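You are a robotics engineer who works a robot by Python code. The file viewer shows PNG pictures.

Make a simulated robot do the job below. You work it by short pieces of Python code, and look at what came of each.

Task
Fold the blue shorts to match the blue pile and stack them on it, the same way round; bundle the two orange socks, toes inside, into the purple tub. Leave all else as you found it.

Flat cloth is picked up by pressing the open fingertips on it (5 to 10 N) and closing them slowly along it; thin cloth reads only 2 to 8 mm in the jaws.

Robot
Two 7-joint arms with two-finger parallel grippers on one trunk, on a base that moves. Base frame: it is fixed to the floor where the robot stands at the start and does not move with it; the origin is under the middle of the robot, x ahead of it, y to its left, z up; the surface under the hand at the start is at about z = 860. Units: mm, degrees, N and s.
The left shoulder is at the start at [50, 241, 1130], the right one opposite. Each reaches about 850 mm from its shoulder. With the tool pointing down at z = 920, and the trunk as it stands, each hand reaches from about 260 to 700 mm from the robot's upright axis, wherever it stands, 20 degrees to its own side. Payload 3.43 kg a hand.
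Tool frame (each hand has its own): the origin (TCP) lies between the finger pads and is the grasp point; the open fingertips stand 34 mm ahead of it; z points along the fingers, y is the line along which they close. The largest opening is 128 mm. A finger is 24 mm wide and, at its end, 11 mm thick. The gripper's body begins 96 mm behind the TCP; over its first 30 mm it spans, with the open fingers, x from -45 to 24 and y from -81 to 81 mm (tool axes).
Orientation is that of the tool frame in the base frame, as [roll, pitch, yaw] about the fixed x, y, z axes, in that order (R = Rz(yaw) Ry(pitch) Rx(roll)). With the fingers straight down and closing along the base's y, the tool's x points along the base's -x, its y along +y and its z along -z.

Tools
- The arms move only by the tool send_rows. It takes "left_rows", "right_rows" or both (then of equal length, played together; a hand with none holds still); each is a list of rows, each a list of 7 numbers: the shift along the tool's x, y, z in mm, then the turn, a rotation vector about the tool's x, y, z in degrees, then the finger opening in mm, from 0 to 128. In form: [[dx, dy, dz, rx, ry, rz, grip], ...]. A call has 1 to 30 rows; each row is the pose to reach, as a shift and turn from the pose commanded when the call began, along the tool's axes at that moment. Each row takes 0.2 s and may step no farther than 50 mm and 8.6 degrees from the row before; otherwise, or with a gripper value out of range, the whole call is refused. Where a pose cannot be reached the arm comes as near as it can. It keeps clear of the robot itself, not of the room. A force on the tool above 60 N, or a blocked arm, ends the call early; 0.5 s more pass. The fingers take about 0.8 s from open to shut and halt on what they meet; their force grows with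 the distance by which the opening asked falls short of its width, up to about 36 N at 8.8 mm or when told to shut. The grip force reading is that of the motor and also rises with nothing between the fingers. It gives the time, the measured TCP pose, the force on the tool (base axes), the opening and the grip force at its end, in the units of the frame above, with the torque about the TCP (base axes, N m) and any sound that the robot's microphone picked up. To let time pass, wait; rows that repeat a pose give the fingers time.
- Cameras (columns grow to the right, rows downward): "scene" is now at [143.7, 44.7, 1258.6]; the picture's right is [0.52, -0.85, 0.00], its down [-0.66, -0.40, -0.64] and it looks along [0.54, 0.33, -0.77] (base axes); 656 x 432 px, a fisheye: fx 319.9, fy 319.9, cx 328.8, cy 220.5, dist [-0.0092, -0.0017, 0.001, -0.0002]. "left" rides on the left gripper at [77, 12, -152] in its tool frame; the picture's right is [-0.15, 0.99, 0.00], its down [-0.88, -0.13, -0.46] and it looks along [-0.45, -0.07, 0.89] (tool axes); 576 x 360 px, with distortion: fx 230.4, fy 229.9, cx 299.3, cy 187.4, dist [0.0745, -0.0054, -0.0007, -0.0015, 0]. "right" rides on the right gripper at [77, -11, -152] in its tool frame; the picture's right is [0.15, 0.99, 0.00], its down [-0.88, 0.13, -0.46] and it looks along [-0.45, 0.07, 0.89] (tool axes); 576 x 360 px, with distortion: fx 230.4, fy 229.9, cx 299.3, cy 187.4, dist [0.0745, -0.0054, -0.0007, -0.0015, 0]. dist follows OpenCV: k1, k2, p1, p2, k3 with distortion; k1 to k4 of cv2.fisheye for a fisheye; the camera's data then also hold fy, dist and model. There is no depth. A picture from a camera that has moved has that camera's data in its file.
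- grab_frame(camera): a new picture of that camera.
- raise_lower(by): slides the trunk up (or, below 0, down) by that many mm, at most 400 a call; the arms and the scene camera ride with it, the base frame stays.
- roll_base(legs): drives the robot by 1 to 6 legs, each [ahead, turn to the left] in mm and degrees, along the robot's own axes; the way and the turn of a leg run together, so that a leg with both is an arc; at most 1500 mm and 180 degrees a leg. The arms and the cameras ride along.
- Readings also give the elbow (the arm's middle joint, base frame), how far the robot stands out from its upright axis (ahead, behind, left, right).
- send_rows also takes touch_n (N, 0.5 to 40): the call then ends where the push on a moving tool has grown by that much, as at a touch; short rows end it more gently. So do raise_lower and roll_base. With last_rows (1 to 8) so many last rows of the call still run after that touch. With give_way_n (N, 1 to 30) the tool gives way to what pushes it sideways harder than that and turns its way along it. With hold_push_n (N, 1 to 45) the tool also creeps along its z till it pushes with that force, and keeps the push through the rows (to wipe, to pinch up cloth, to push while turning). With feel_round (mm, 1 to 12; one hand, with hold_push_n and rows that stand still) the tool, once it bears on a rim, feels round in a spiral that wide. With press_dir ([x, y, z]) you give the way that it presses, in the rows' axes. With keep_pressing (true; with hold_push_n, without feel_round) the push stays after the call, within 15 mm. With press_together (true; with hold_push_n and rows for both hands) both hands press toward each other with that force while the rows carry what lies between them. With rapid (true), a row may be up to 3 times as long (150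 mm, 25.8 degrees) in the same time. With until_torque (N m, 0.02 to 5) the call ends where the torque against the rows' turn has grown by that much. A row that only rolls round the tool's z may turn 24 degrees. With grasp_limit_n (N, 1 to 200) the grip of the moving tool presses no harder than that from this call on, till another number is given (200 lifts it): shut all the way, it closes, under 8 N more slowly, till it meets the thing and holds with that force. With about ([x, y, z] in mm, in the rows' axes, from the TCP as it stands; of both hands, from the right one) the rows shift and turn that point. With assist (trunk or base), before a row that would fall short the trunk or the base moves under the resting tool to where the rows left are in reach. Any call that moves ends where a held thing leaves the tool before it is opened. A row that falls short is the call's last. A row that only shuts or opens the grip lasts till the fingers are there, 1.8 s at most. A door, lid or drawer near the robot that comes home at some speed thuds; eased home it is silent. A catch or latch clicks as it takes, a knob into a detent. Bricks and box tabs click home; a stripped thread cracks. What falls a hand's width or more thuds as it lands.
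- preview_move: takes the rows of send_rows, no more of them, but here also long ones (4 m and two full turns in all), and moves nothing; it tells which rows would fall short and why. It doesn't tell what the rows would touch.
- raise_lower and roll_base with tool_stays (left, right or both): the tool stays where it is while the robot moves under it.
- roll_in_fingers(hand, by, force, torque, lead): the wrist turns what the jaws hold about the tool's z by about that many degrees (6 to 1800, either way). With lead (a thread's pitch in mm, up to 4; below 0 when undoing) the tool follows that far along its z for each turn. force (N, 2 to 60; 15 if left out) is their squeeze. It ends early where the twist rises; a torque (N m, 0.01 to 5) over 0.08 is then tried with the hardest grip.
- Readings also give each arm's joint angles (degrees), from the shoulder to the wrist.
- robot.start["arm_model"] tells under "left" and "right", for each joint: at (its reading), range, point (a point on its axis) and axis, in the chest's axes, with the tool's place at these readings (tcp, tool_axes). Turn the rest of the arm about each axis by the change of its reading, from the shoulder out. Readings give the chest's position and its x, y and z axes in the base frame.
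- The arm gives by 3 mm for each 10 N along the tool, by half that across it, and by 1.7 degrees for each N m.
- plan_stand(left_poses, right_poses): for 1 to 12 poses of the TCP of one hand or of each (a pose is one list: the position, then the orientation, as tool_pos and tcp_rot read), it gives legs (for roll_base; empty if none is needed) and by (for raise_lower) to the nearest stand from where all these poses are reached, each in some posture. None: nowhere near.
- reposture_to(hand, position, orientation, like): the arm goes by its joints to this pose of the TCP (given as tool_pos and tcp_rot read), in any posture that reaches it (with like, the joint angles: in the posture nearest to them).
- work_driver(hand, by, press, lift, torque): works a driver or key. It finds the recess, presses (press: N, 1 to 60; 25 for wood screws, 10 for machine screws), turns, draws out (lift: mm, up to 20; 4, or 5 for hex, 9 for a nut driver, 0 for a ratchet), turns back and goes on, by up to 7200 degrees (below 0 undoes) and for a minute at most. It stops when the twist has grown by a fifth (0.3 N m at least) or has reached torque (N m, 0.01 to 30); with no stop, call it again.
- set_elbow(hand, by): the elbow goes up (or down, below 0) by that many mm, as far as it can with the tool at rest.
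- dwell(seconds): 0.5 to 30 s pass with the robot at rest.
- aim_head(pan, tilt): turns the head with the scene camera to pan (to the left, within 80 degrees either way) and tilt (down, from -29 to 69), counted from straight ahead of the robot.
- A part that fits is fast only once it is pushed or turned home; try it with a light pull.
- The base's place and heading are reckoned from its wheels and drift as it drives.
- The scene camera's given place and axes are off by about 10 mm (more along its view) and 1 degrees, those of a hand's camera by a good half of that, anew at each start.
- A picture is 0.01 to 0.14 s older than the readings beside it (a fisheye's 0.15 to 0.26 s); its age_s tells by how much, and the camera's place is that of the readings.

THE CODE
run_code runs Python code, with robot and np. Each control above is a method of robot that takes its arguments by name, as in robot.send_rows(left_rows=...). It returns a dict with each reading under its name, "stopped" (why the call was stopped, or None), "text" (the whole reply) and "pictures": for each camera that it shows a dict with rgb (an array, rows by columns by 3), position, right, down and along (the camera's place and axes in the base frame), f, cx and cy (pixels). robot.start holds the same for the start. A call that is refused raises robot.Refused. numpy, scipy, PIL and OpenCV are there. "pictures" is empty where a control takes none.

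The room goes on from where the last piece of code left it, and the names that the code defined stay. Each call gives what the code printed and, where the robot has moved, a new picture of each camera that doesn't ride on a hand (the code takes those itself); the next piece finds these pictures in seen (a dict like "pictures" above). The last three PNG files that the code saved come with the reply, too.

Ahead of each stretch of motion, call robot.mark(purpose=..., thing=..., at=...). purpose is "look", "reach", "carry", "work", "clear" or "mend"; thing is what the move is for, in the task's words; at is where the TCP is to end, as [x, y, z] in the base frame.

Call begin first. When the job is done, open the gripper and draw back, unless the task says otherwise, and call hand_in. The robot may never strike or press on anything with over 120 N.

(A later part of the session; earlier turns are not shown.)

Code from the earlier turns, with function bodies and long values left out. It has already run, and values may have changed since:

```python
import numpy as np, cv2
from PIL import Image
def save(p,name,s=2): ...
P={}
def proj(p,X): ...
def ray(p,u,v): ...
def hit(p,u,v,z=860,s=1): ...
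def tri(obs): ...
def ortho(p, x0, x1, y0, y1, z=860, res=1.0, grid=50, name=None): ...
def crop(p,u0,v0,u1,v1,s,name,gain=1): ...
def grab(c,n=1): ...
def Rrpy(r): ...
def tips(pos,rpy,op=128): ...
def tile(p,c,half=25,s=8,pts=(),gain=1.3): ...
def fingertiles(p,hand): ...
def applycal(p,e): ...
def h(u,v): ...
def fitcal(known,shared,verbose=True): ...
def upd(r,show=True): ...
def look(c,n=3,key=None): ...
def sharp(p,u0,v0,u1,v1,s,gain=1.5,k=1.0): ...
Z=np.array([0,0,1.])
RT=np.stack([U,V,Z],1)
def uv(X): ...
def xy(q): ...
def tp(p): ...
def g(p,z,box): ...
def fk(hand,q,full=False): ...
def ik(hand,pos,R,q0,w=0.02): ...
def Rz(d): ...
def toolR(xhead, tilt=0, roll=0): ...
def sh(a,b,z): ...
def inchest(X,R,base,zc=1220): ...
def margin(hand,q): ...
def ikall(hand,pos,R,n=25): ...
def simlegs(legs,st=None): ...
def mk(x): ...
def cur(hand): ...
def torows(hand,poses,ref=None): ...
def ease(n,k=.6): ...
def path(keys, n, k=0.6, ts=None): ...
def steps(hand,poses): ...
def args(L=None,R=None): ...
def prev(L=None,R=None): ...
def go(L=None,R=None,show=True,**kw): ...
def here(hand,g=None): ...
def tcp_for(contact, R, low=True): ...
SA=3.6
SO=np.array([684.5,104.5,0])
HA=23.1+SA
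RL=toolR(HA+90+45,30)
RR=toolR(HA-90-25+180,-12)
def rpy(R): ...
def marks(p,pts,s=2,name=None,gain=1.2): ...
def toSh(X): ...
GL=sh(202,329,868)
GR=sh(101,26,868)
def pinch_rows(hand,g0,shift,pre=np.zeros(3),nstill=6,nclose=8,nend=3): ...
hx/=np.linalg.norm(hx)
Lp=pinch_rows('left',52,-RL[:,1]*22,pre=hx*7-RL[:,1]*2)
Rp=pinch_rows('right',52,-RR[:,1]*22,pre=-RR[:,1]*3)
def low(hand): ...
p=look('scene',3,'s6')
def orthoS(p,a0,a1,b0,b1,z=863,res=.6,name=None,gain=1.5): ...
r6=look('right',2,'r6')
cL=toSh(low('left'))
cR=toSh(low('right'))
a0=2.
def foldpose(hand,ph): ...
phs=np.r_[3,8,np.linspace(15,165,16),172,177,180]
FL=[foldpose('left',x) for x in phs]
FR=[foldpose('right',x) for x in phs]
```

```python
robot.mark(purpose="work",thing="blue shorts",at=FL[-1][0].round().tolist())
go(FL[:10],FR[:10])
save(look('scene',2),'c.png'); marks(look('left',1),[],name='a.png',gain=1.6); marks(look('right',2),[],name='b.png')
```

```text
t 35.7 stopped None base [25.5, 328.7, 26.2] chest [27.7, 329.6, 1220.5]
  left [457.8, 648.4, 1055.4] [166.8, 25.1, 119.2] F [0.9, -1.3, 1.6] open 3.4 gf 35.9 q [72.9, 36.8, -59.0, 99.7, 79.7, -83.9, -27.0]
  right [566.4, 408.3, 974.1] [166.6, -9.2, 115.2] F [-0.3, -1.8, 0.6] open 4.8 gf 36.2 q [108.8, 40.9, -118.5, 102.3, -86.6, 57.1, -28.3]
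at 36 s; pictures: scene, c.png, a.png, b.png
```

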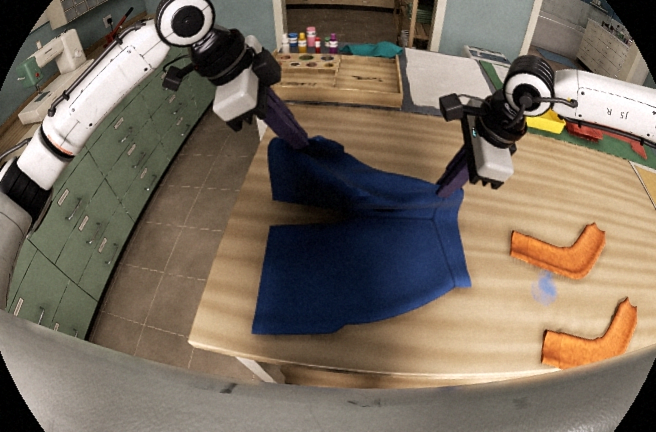

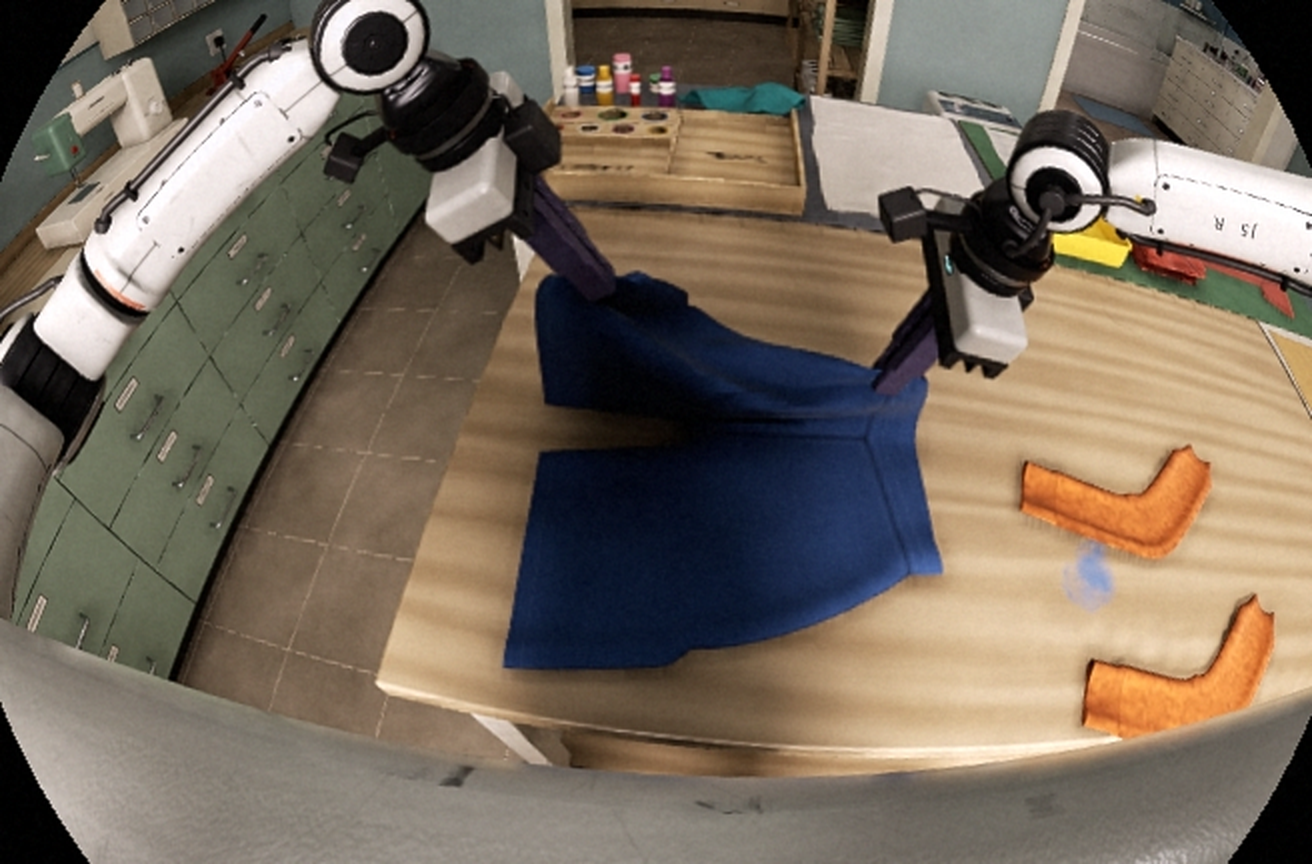

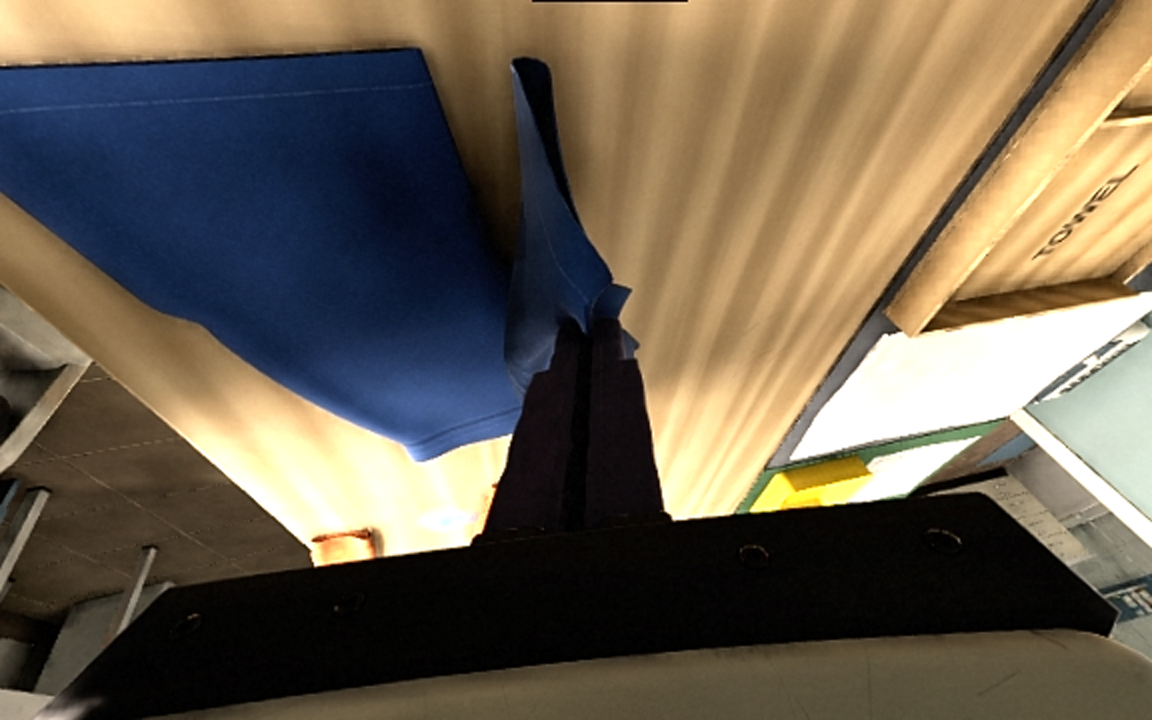

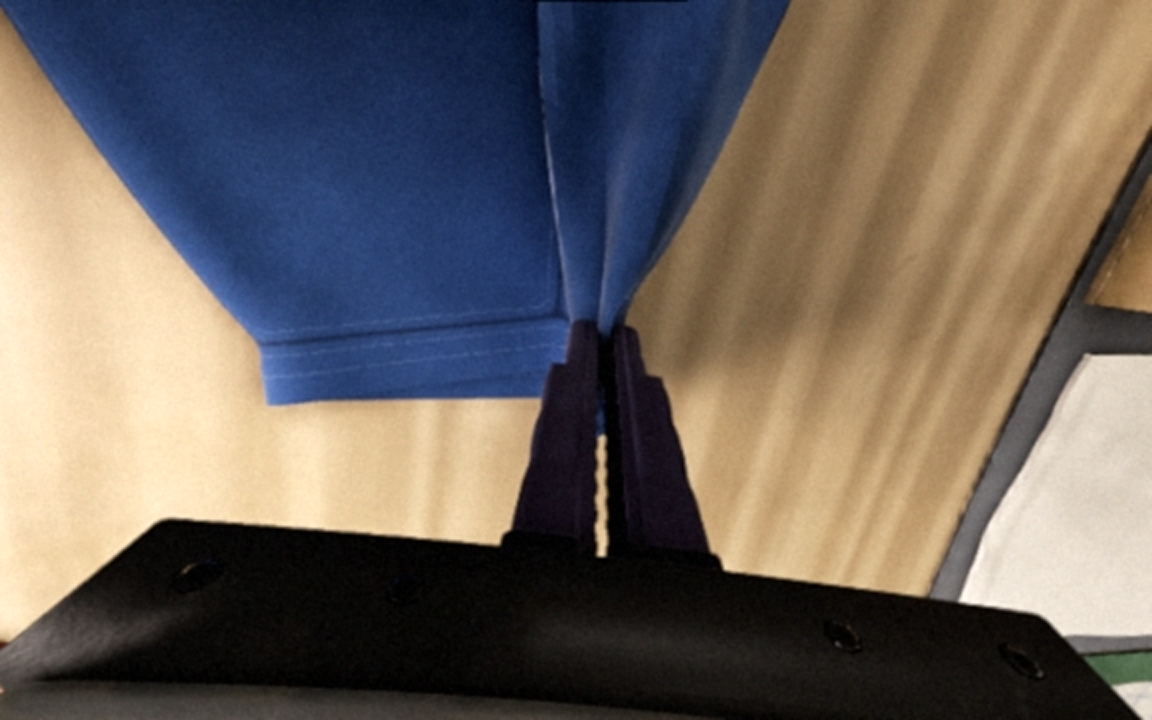

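```python
go(FL[10:],FR[10:])
p=look('scene',2,'s7'); save(p,'c.png'); marks(look('left',1),[],name='a.png',gain=1.6); marks(look('right',2),[],name='b.png')
```

```text
t 39.1 stopped None base [25.4, 328.7, 26.2] chest [27.4, 329.4, 1220.9]
  left [267.3, 566.8, 908.7] [150.2, 19.8, 72.1] F [1.2, -1.5, 2.7] open 3.4 gf 36.0 q [43.1, 63.7, -68.1, 136.4, 65.7, -54.4, -61.5]
  right [484.6, 356.7, 906.5] [149.6, -5.9, 141.7] F [-1.2, -2.5, 2.8] open 4.8 gf 36.2 q [96.8, 60.6, -123.1, 129.9, -131.3, 44.4, -27.4]
at 39 s; pictures: scene, c.png, a.png, b.png
```

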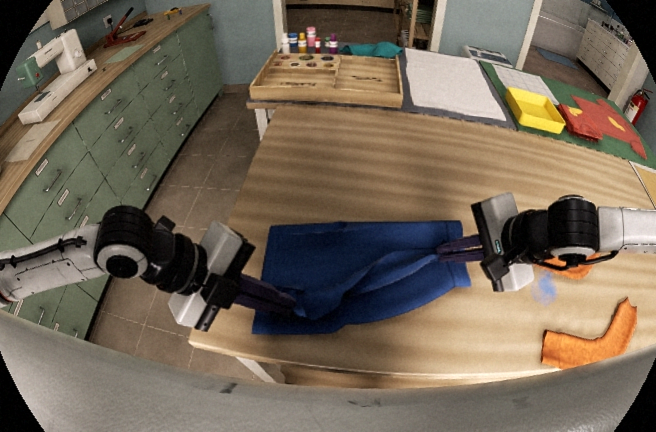

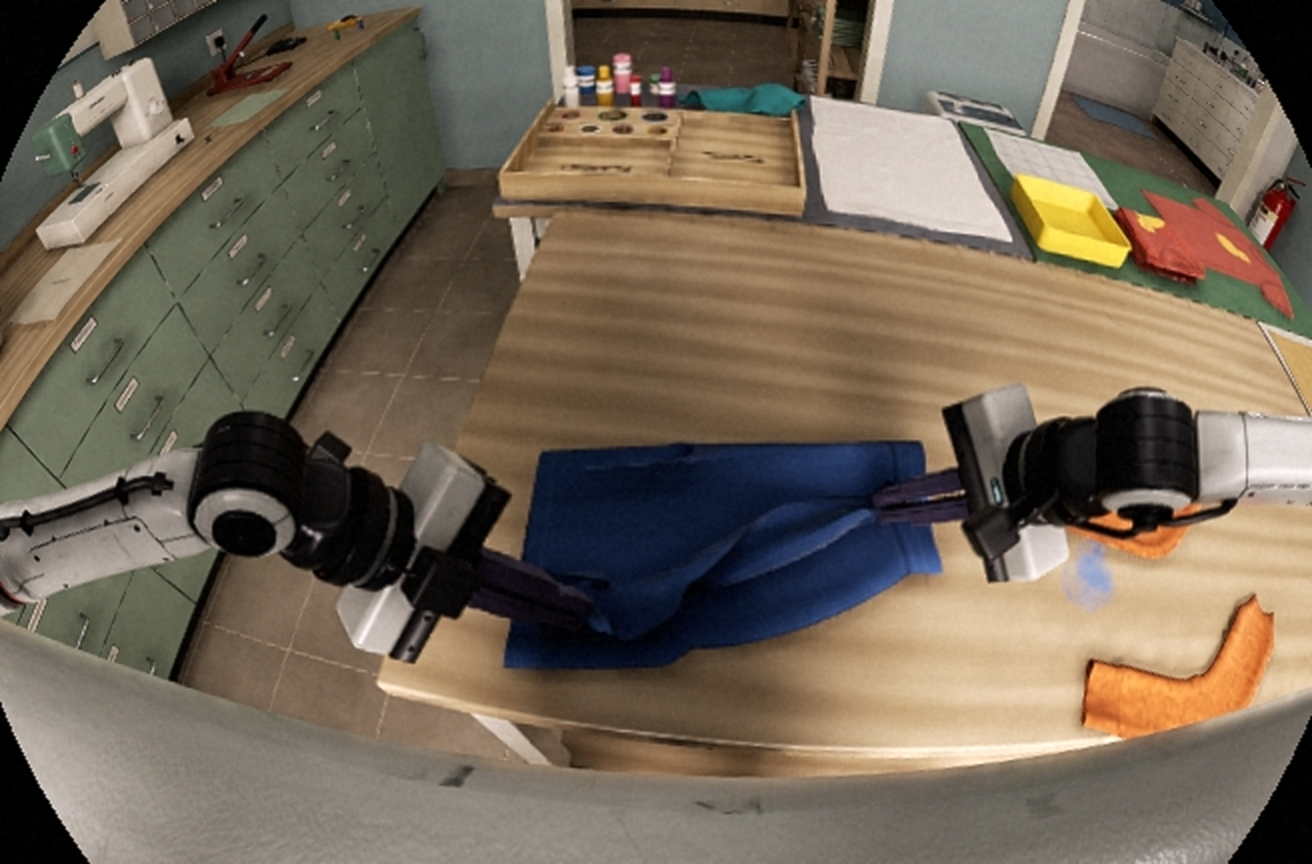

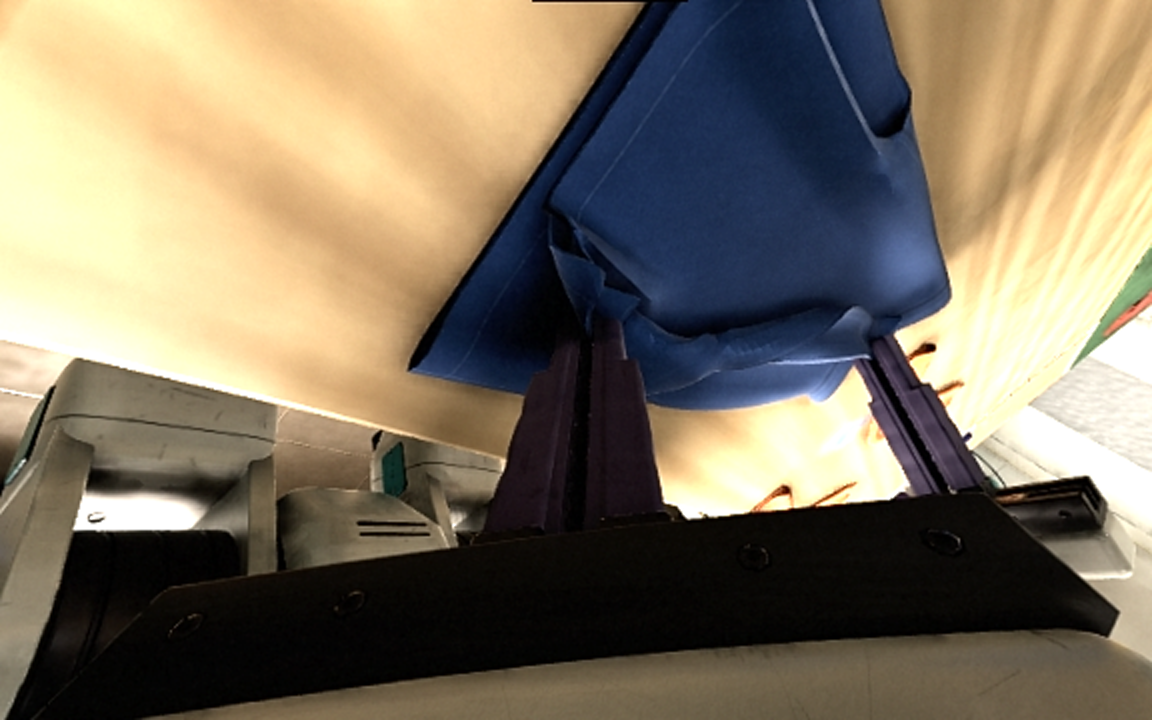

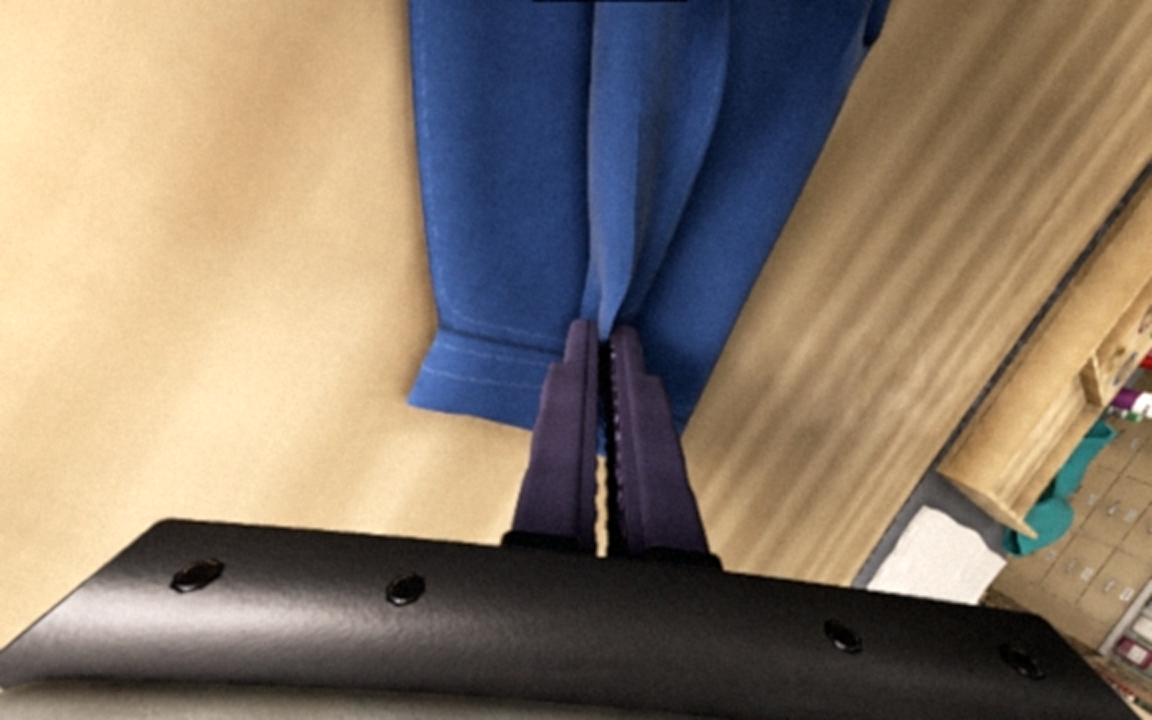

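```python
def fingerpt(p,R,g,sy,outer=True):
    sx=-np.sign(R[2,0]) if abs(R[2,0])>.03 else 0
    return p+R@np.array([12*sx,sy*(g/2+(11 if outer else 0)),34])
def pose_by_finger(X,R,g,sy,outer=True):
    return X-fingerpt(np.zeros(3),R,g,sy,outer),R,g
XL=fingerpt(*cur('left'),3.4,-1); XR=fingerpt(*cur('right'),4.8,-1); print(toSh(XL),toSh(XR))
Lp=[];Rp=[]
for i,f in enumerate([.2,.45,.7,.9,1]):
    g=4+42*f
    Lp.append(pose_by_finger(XL+Z*2*f,toolR(HA+45,20,-30+14*f),g,-1)); Rp.append(pose_by_finger(XR+Z*2*f,toolR(HA+115,-6,-30+14*f),g,-1))
robot.mark(purpose="clear",thing="blue shorts",at=Lp[-1][0].round().tolist())
go(Lp,Rp)
p=look('scene',2,'s8'); save(p,'c.png'); marks(look('left',1),[],name='a.png',gain=1.6); marks(look('right',2),[],name='b.png')
```

```text
[-192.64539146  320.2208624   870.93694066] [-87.91667781  34.54426888 869.35143413]
t 40.8 stopped None base [25.4, 328.7, 26.2] chest [28.0, 329.7, 1220.9]
  left [296.2, 559.9, 916.4] [163.9, 20.2, 71.3] F [-0.7, -1.5, 0.5] open 46.3 gf 0.0 q [54.6, 48.9, -68.9, 124.4, 78.7, -73.8, -63.3]
  right [503.7, 379.4, 914.5] [164.2, -6.1, 141.7] F [-0.9, -1.9, 0.4] open 45.9 gf 0.2 q [102.5, 47.7, -121.0, 115.3, -98.8, 51.1, -45.1]
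at 41 s; pictures: scene, c.png, a.png, b.png
```

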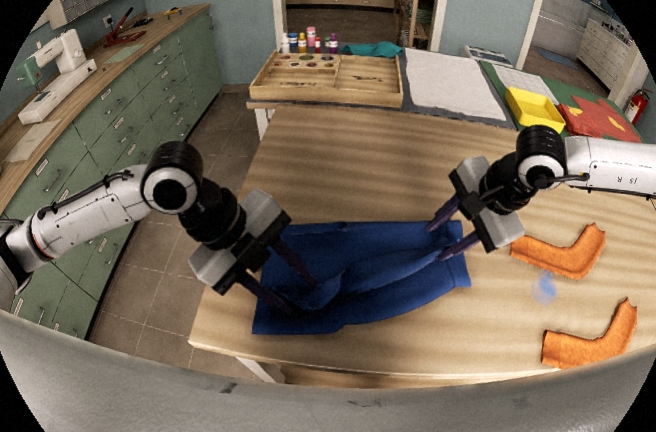

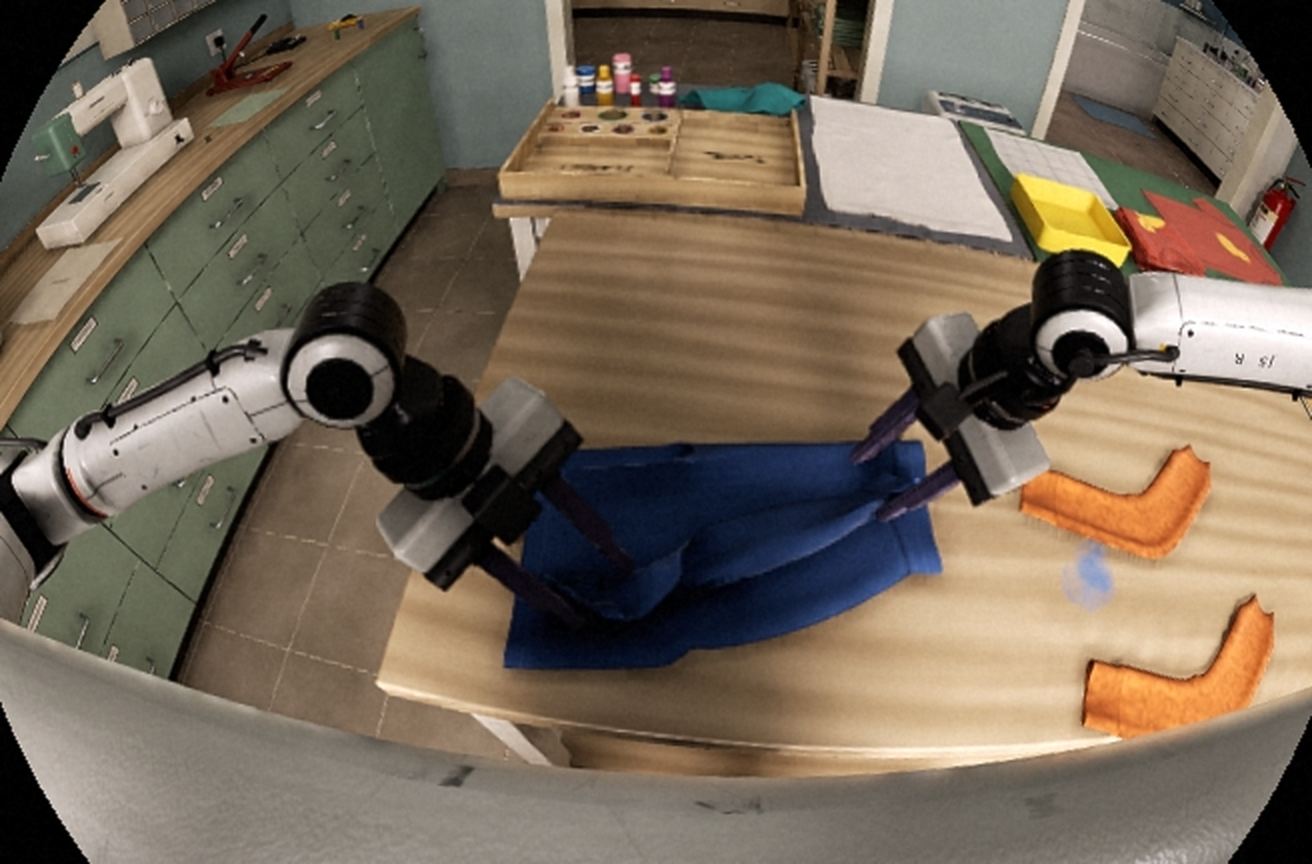

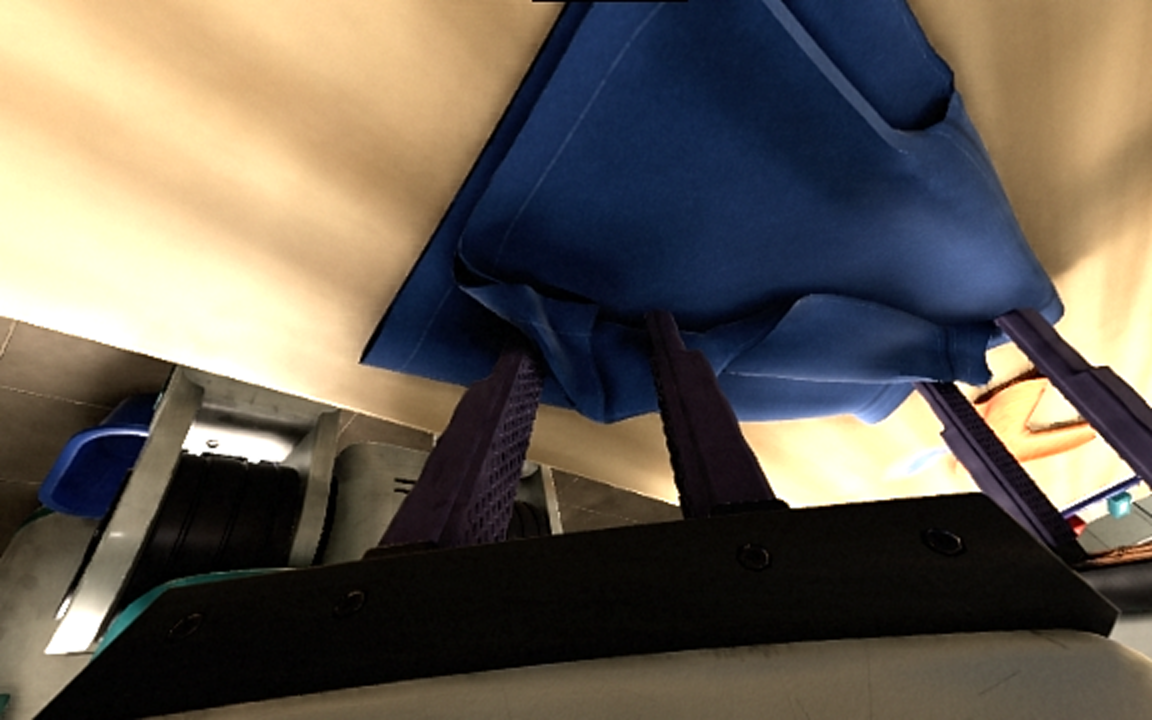

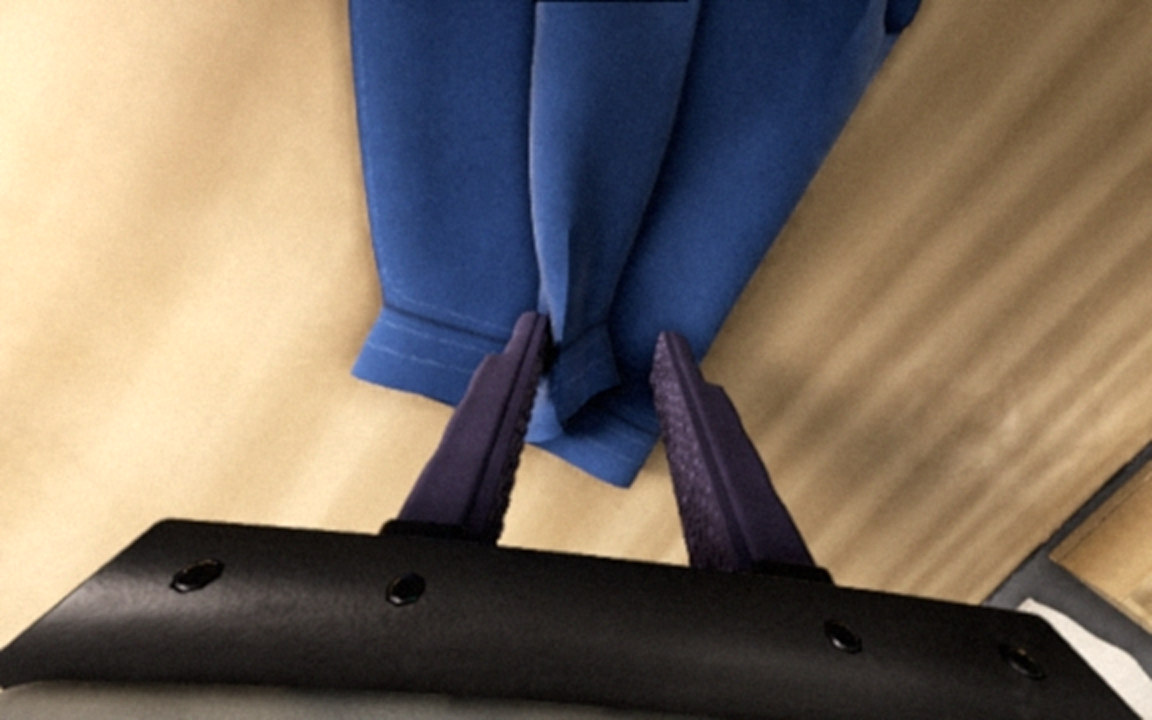

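```python
IL=fingerpt(*cur('left'),46,1,False); IR=fingerpt(*cur('right'),46,1,False); print(toSh(IL),toSh(IR))
def kL(a,b,z,roll,xh=HA+50,tilt=18): return pose_by_finger(sh(a,b,z),toolR(xh,tilt,roll),46,1,False)
def kR(a,b,z,roll,xh=HA+110,tilt=-6): return pose_by_finger(sh(a,b,z),toolR(xh,tilt,roll),46,1,False)
ts=[0,.25,.8,1]
Lp=path([here('left',46),kL(-166,283,875,2),kL(-245,300,876,8,HA+60),kL(-262,305,905,8,HA+60)],12,ts=ts,k=.3)
Rp=path([here('right',46),kR(-58,55,875,2),kR(-145,48,876,8),kR(-165,45,905,8)],12,ts=ts,k=.3)
print([round(fingerpt(*q,-1)[2]) for q in Lp],[round(fingerpt(*q,-1)[2]) for q in Rp])
r=prev(Lp,Rp)
if 'every row' in r['text']:
    robot.mark(purpose="work",thing="blue shorts",at=Lp[-1][0].round().tolist())
    go(Lp,Rp)
    p=look('scene',2,'s9'); save(p,'c.png'); marks(look('left',1),[],name='a.png',gain=1.6); marks(look('right',2),[],name='b.png')
```

```text
[-149.82856768  284.88284096  887.58507845] [-36.94570366  56.30833021 886.92164322]
[873, 874, 876, 877, 878, 879, 880, 882, 883, 888, 900, 913] [872, 873, 876, 877, 878, 879, 880, 882, 884, 889, 901, 913]
steps (np.float64(17.4), 5.7) (np.float64(17.8), 5.9)
every row is in reach
t 43.9 stopped None base [25.4, 328.7, 26.2] chest [27.7, 329.6, 1220.6]
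  left [199.4, 520.2, 943.3] [-172.0, 17.7, 86.9] F [1.9, -0.9, 1.8] open 46.3 gf 0.1 q [61.2, 41.7, -72.9, 133.6, 88.7, -91.5, -31.9]
  right [402.4, 322.8, 942.7] [-172.1, -5.8, 136.5] F [-0.1, 0.1, -1.6] open 45.9 gf 0.0 q [108.7, 44.5, -120.8, 122.3, -77.2, 68.7, -40.6]
at 44 s; pictures: scene, c.png, a.png, b.png
```

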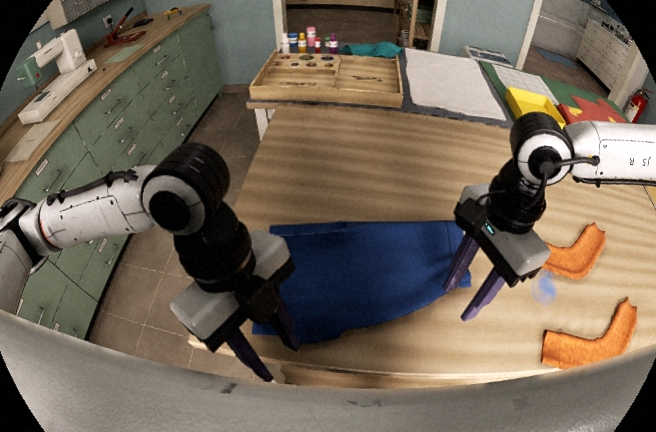

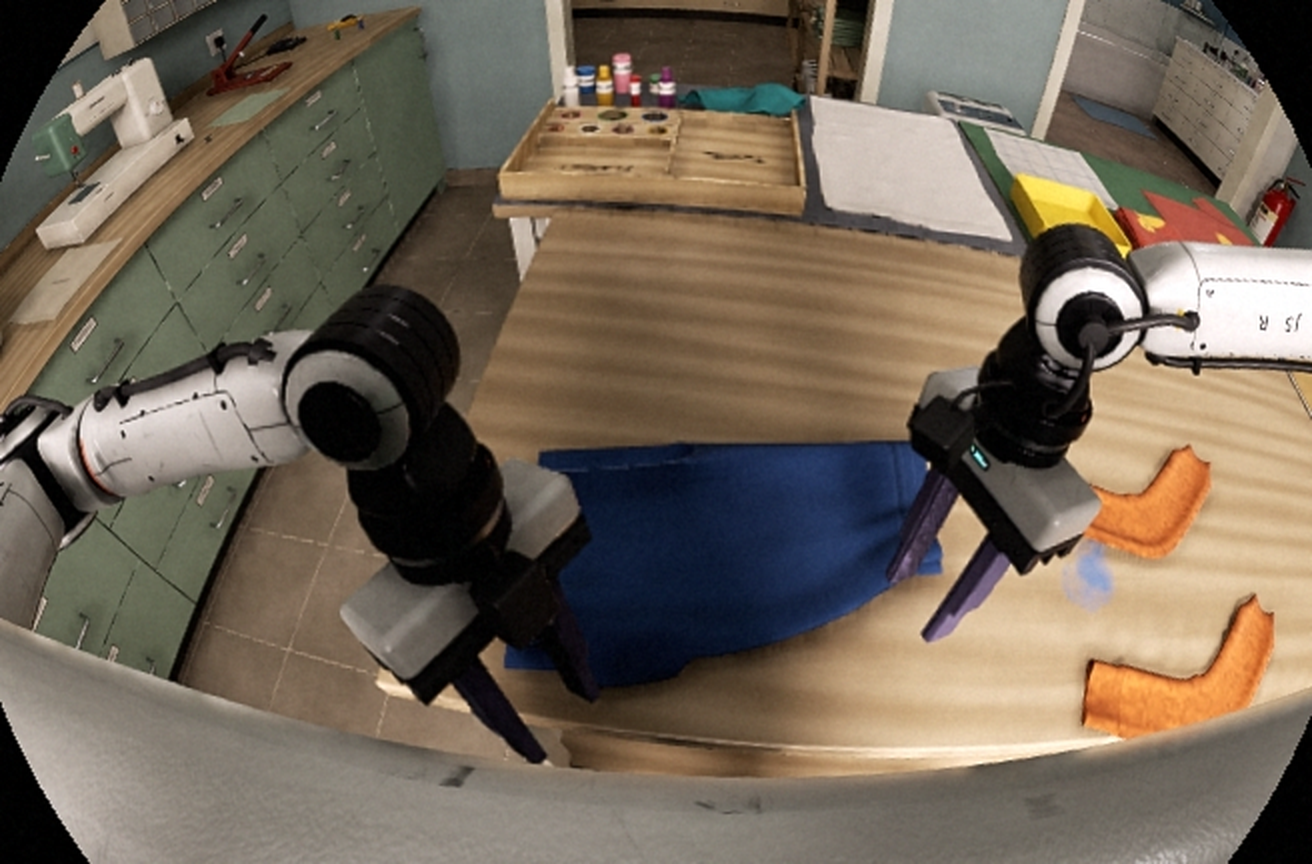

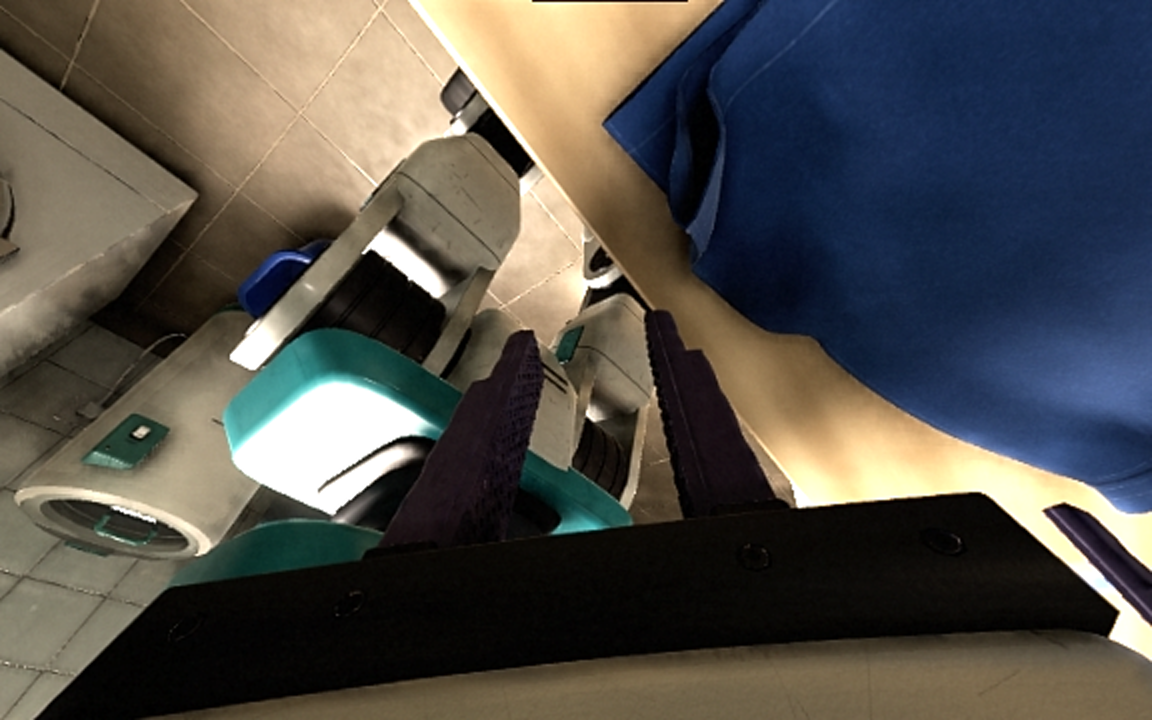

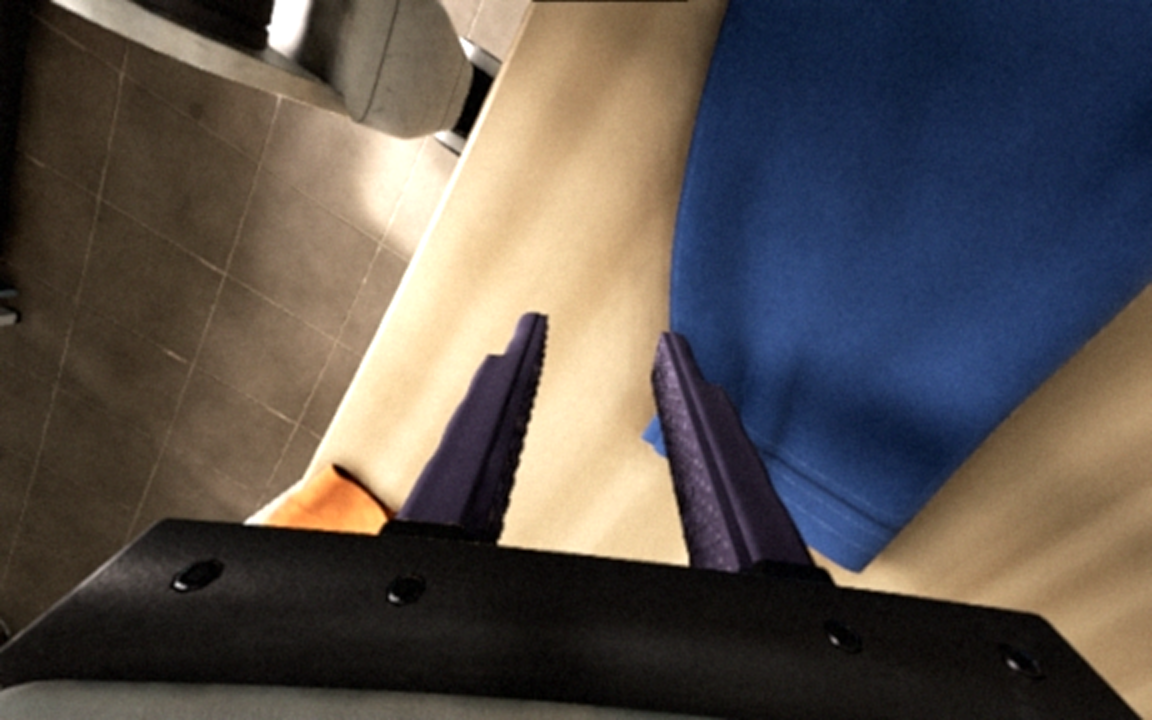

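```python
l9=look('left',4,'l9')
Image.fromarray(sharp(l9,280,0,440,190,6,gain=3,k=.3)).save('a.png')
orthoS(l9,-300,50,100,420,z=866,res=.4,name='b.png',gain=2.5)
orthoS(P['s9'],-300,100,-80,450,z=866,res=.5,name='c.png',gain=2)
```

```text
at 44 s; pictures: a.png, b.png, c.png
```

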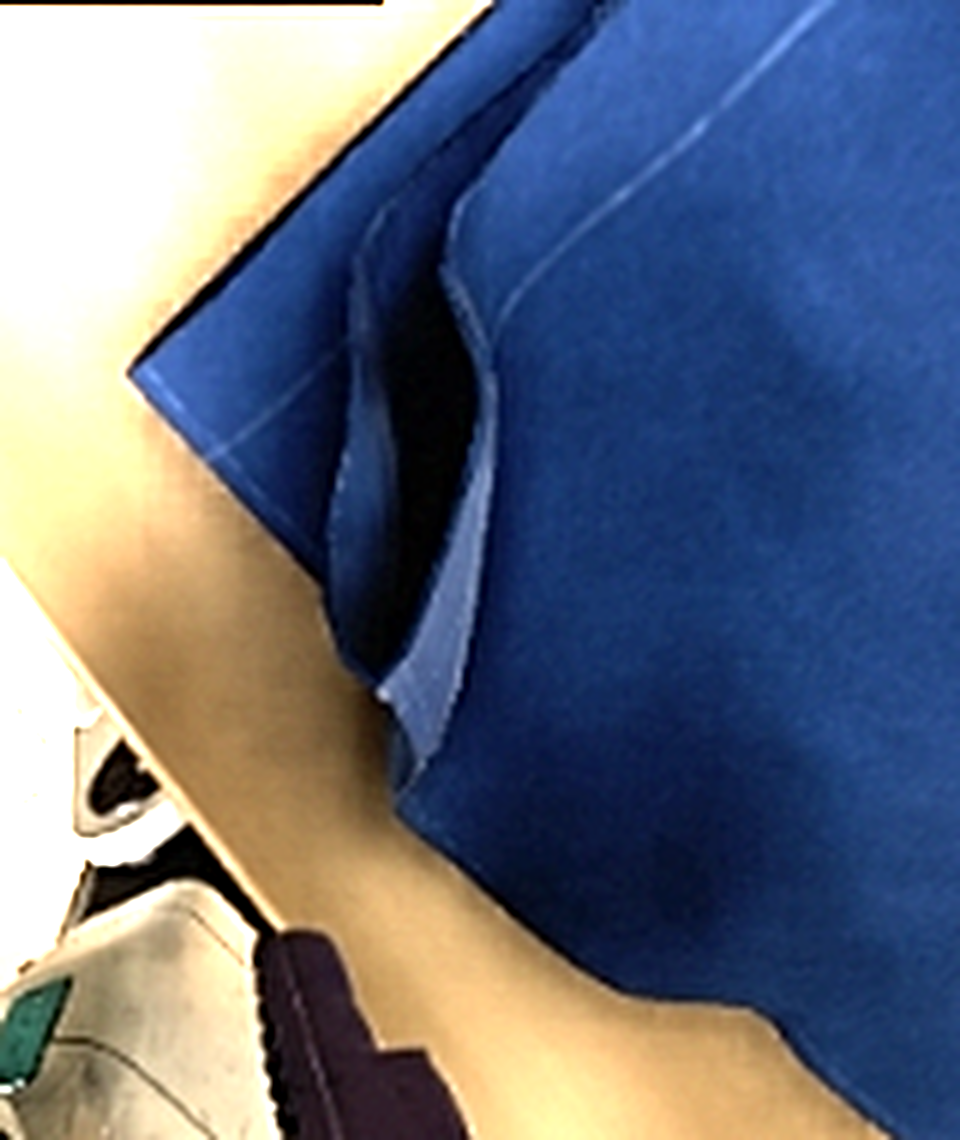

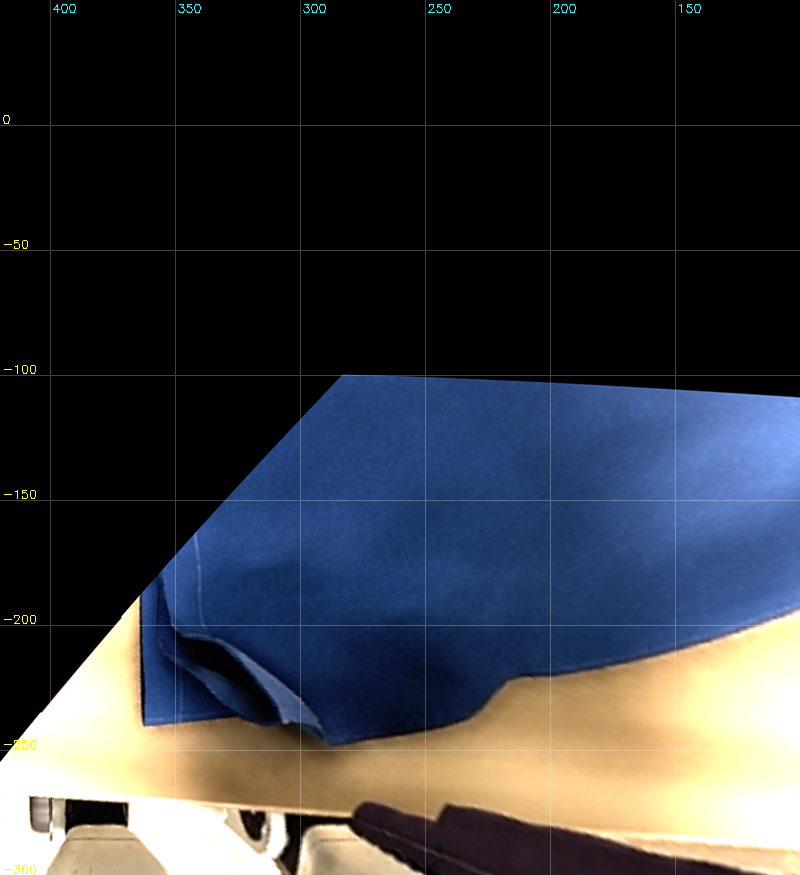

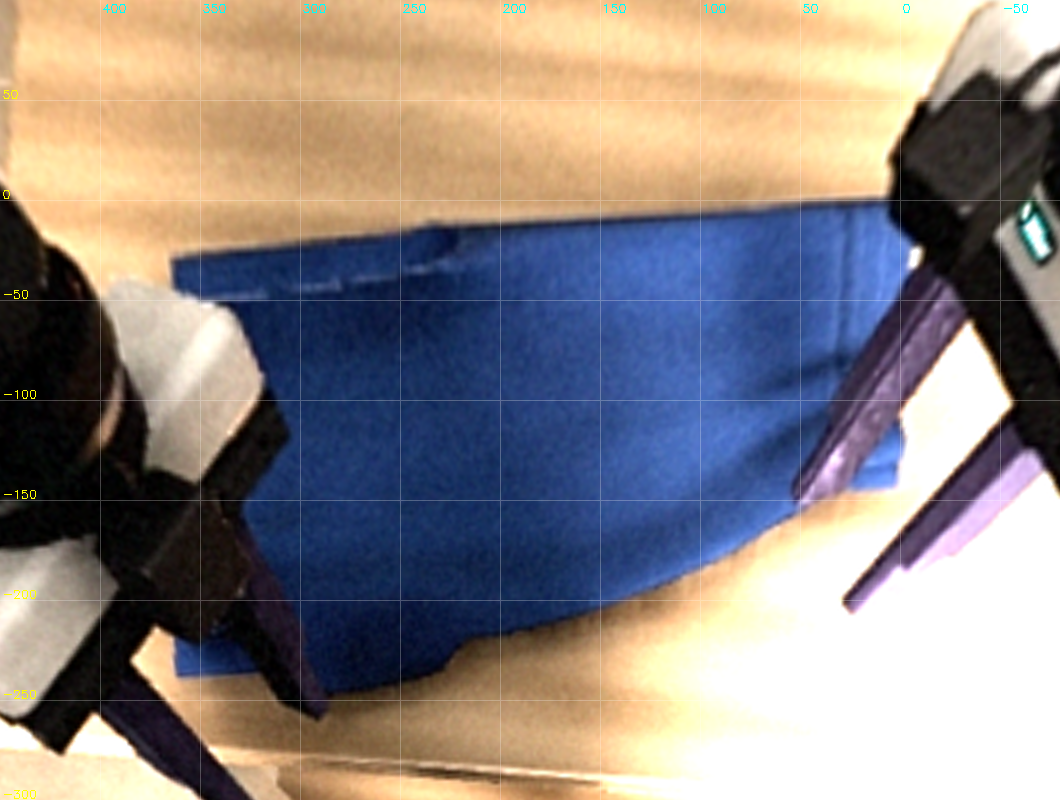

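```python
G2=66
def kO(a,b,z,xh=HA+40,tilt=14,roll=-9): return pose_by_finger(sh(a,b,z),toolR(xh,tilt,roll),G2,-1,False)
RL2=toolR(HA,12); RR2=toolR(HA,-12)
Lp=path([here('left'),kO(-235,290,915,HA+50,16,-2),kO(-200,280,893),kO(-203,290,874),kO(-230,348,871.5),kO(-238,372,873),kO(-230,378,905,HA+30)],22,ts=[0,.2,.36,.5,.76,.87,1],k=.2)
Rp=path([here('right'),(tcp_for(sh(-190,70,935),toolR(HA+60,-10)),toolR(HA+60,-10),58),(tcp_for(sh(-188,110,935),RR2),RR2,G2)],22,k=.5)
r=prev(Lp,Rp)
if 'every row' in r['text']:
    robot.mark(purpose="work",thing="blue shorts",at=Lp[-1][0].round().tolist())
    go(Lp,Rp)
    p=look('scene',2,'s10'); save(p,'c.png'); marks(look('left',2,'l10'),[],name='a.png',gain=1.6); marks(look('right',2,'r10'),[],name='b.png')
```

```text
steps (np.float64(19.4), 3.3) (np.float64(4.6), 6.5)
every row is in reach
t 48.7 stopped None base [25.4, 328.7, 26.2] chest [27.7, 329.6, 1219.5]
  left [235.7, 581.7, 946.1] [170.9, 14.1, 56.5] F [2.0, -2.0, -0.6] open 65.7 gf 0.1 q [62.3, 52.7, -70.2, 131.6, 86.9, -86.1, -73.3]
  right [375.5, 380.4, 970.7] [179.9, -11.9, 27.0] F [0.0, -1.8, 0.9] open 65.9 gf 0.1 q [114.4, 30.4, -117.4, 135.0, -97.3, 67.5, 102.9]
at 49 s; pictures: scene, c.png, a.png, b.png
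```

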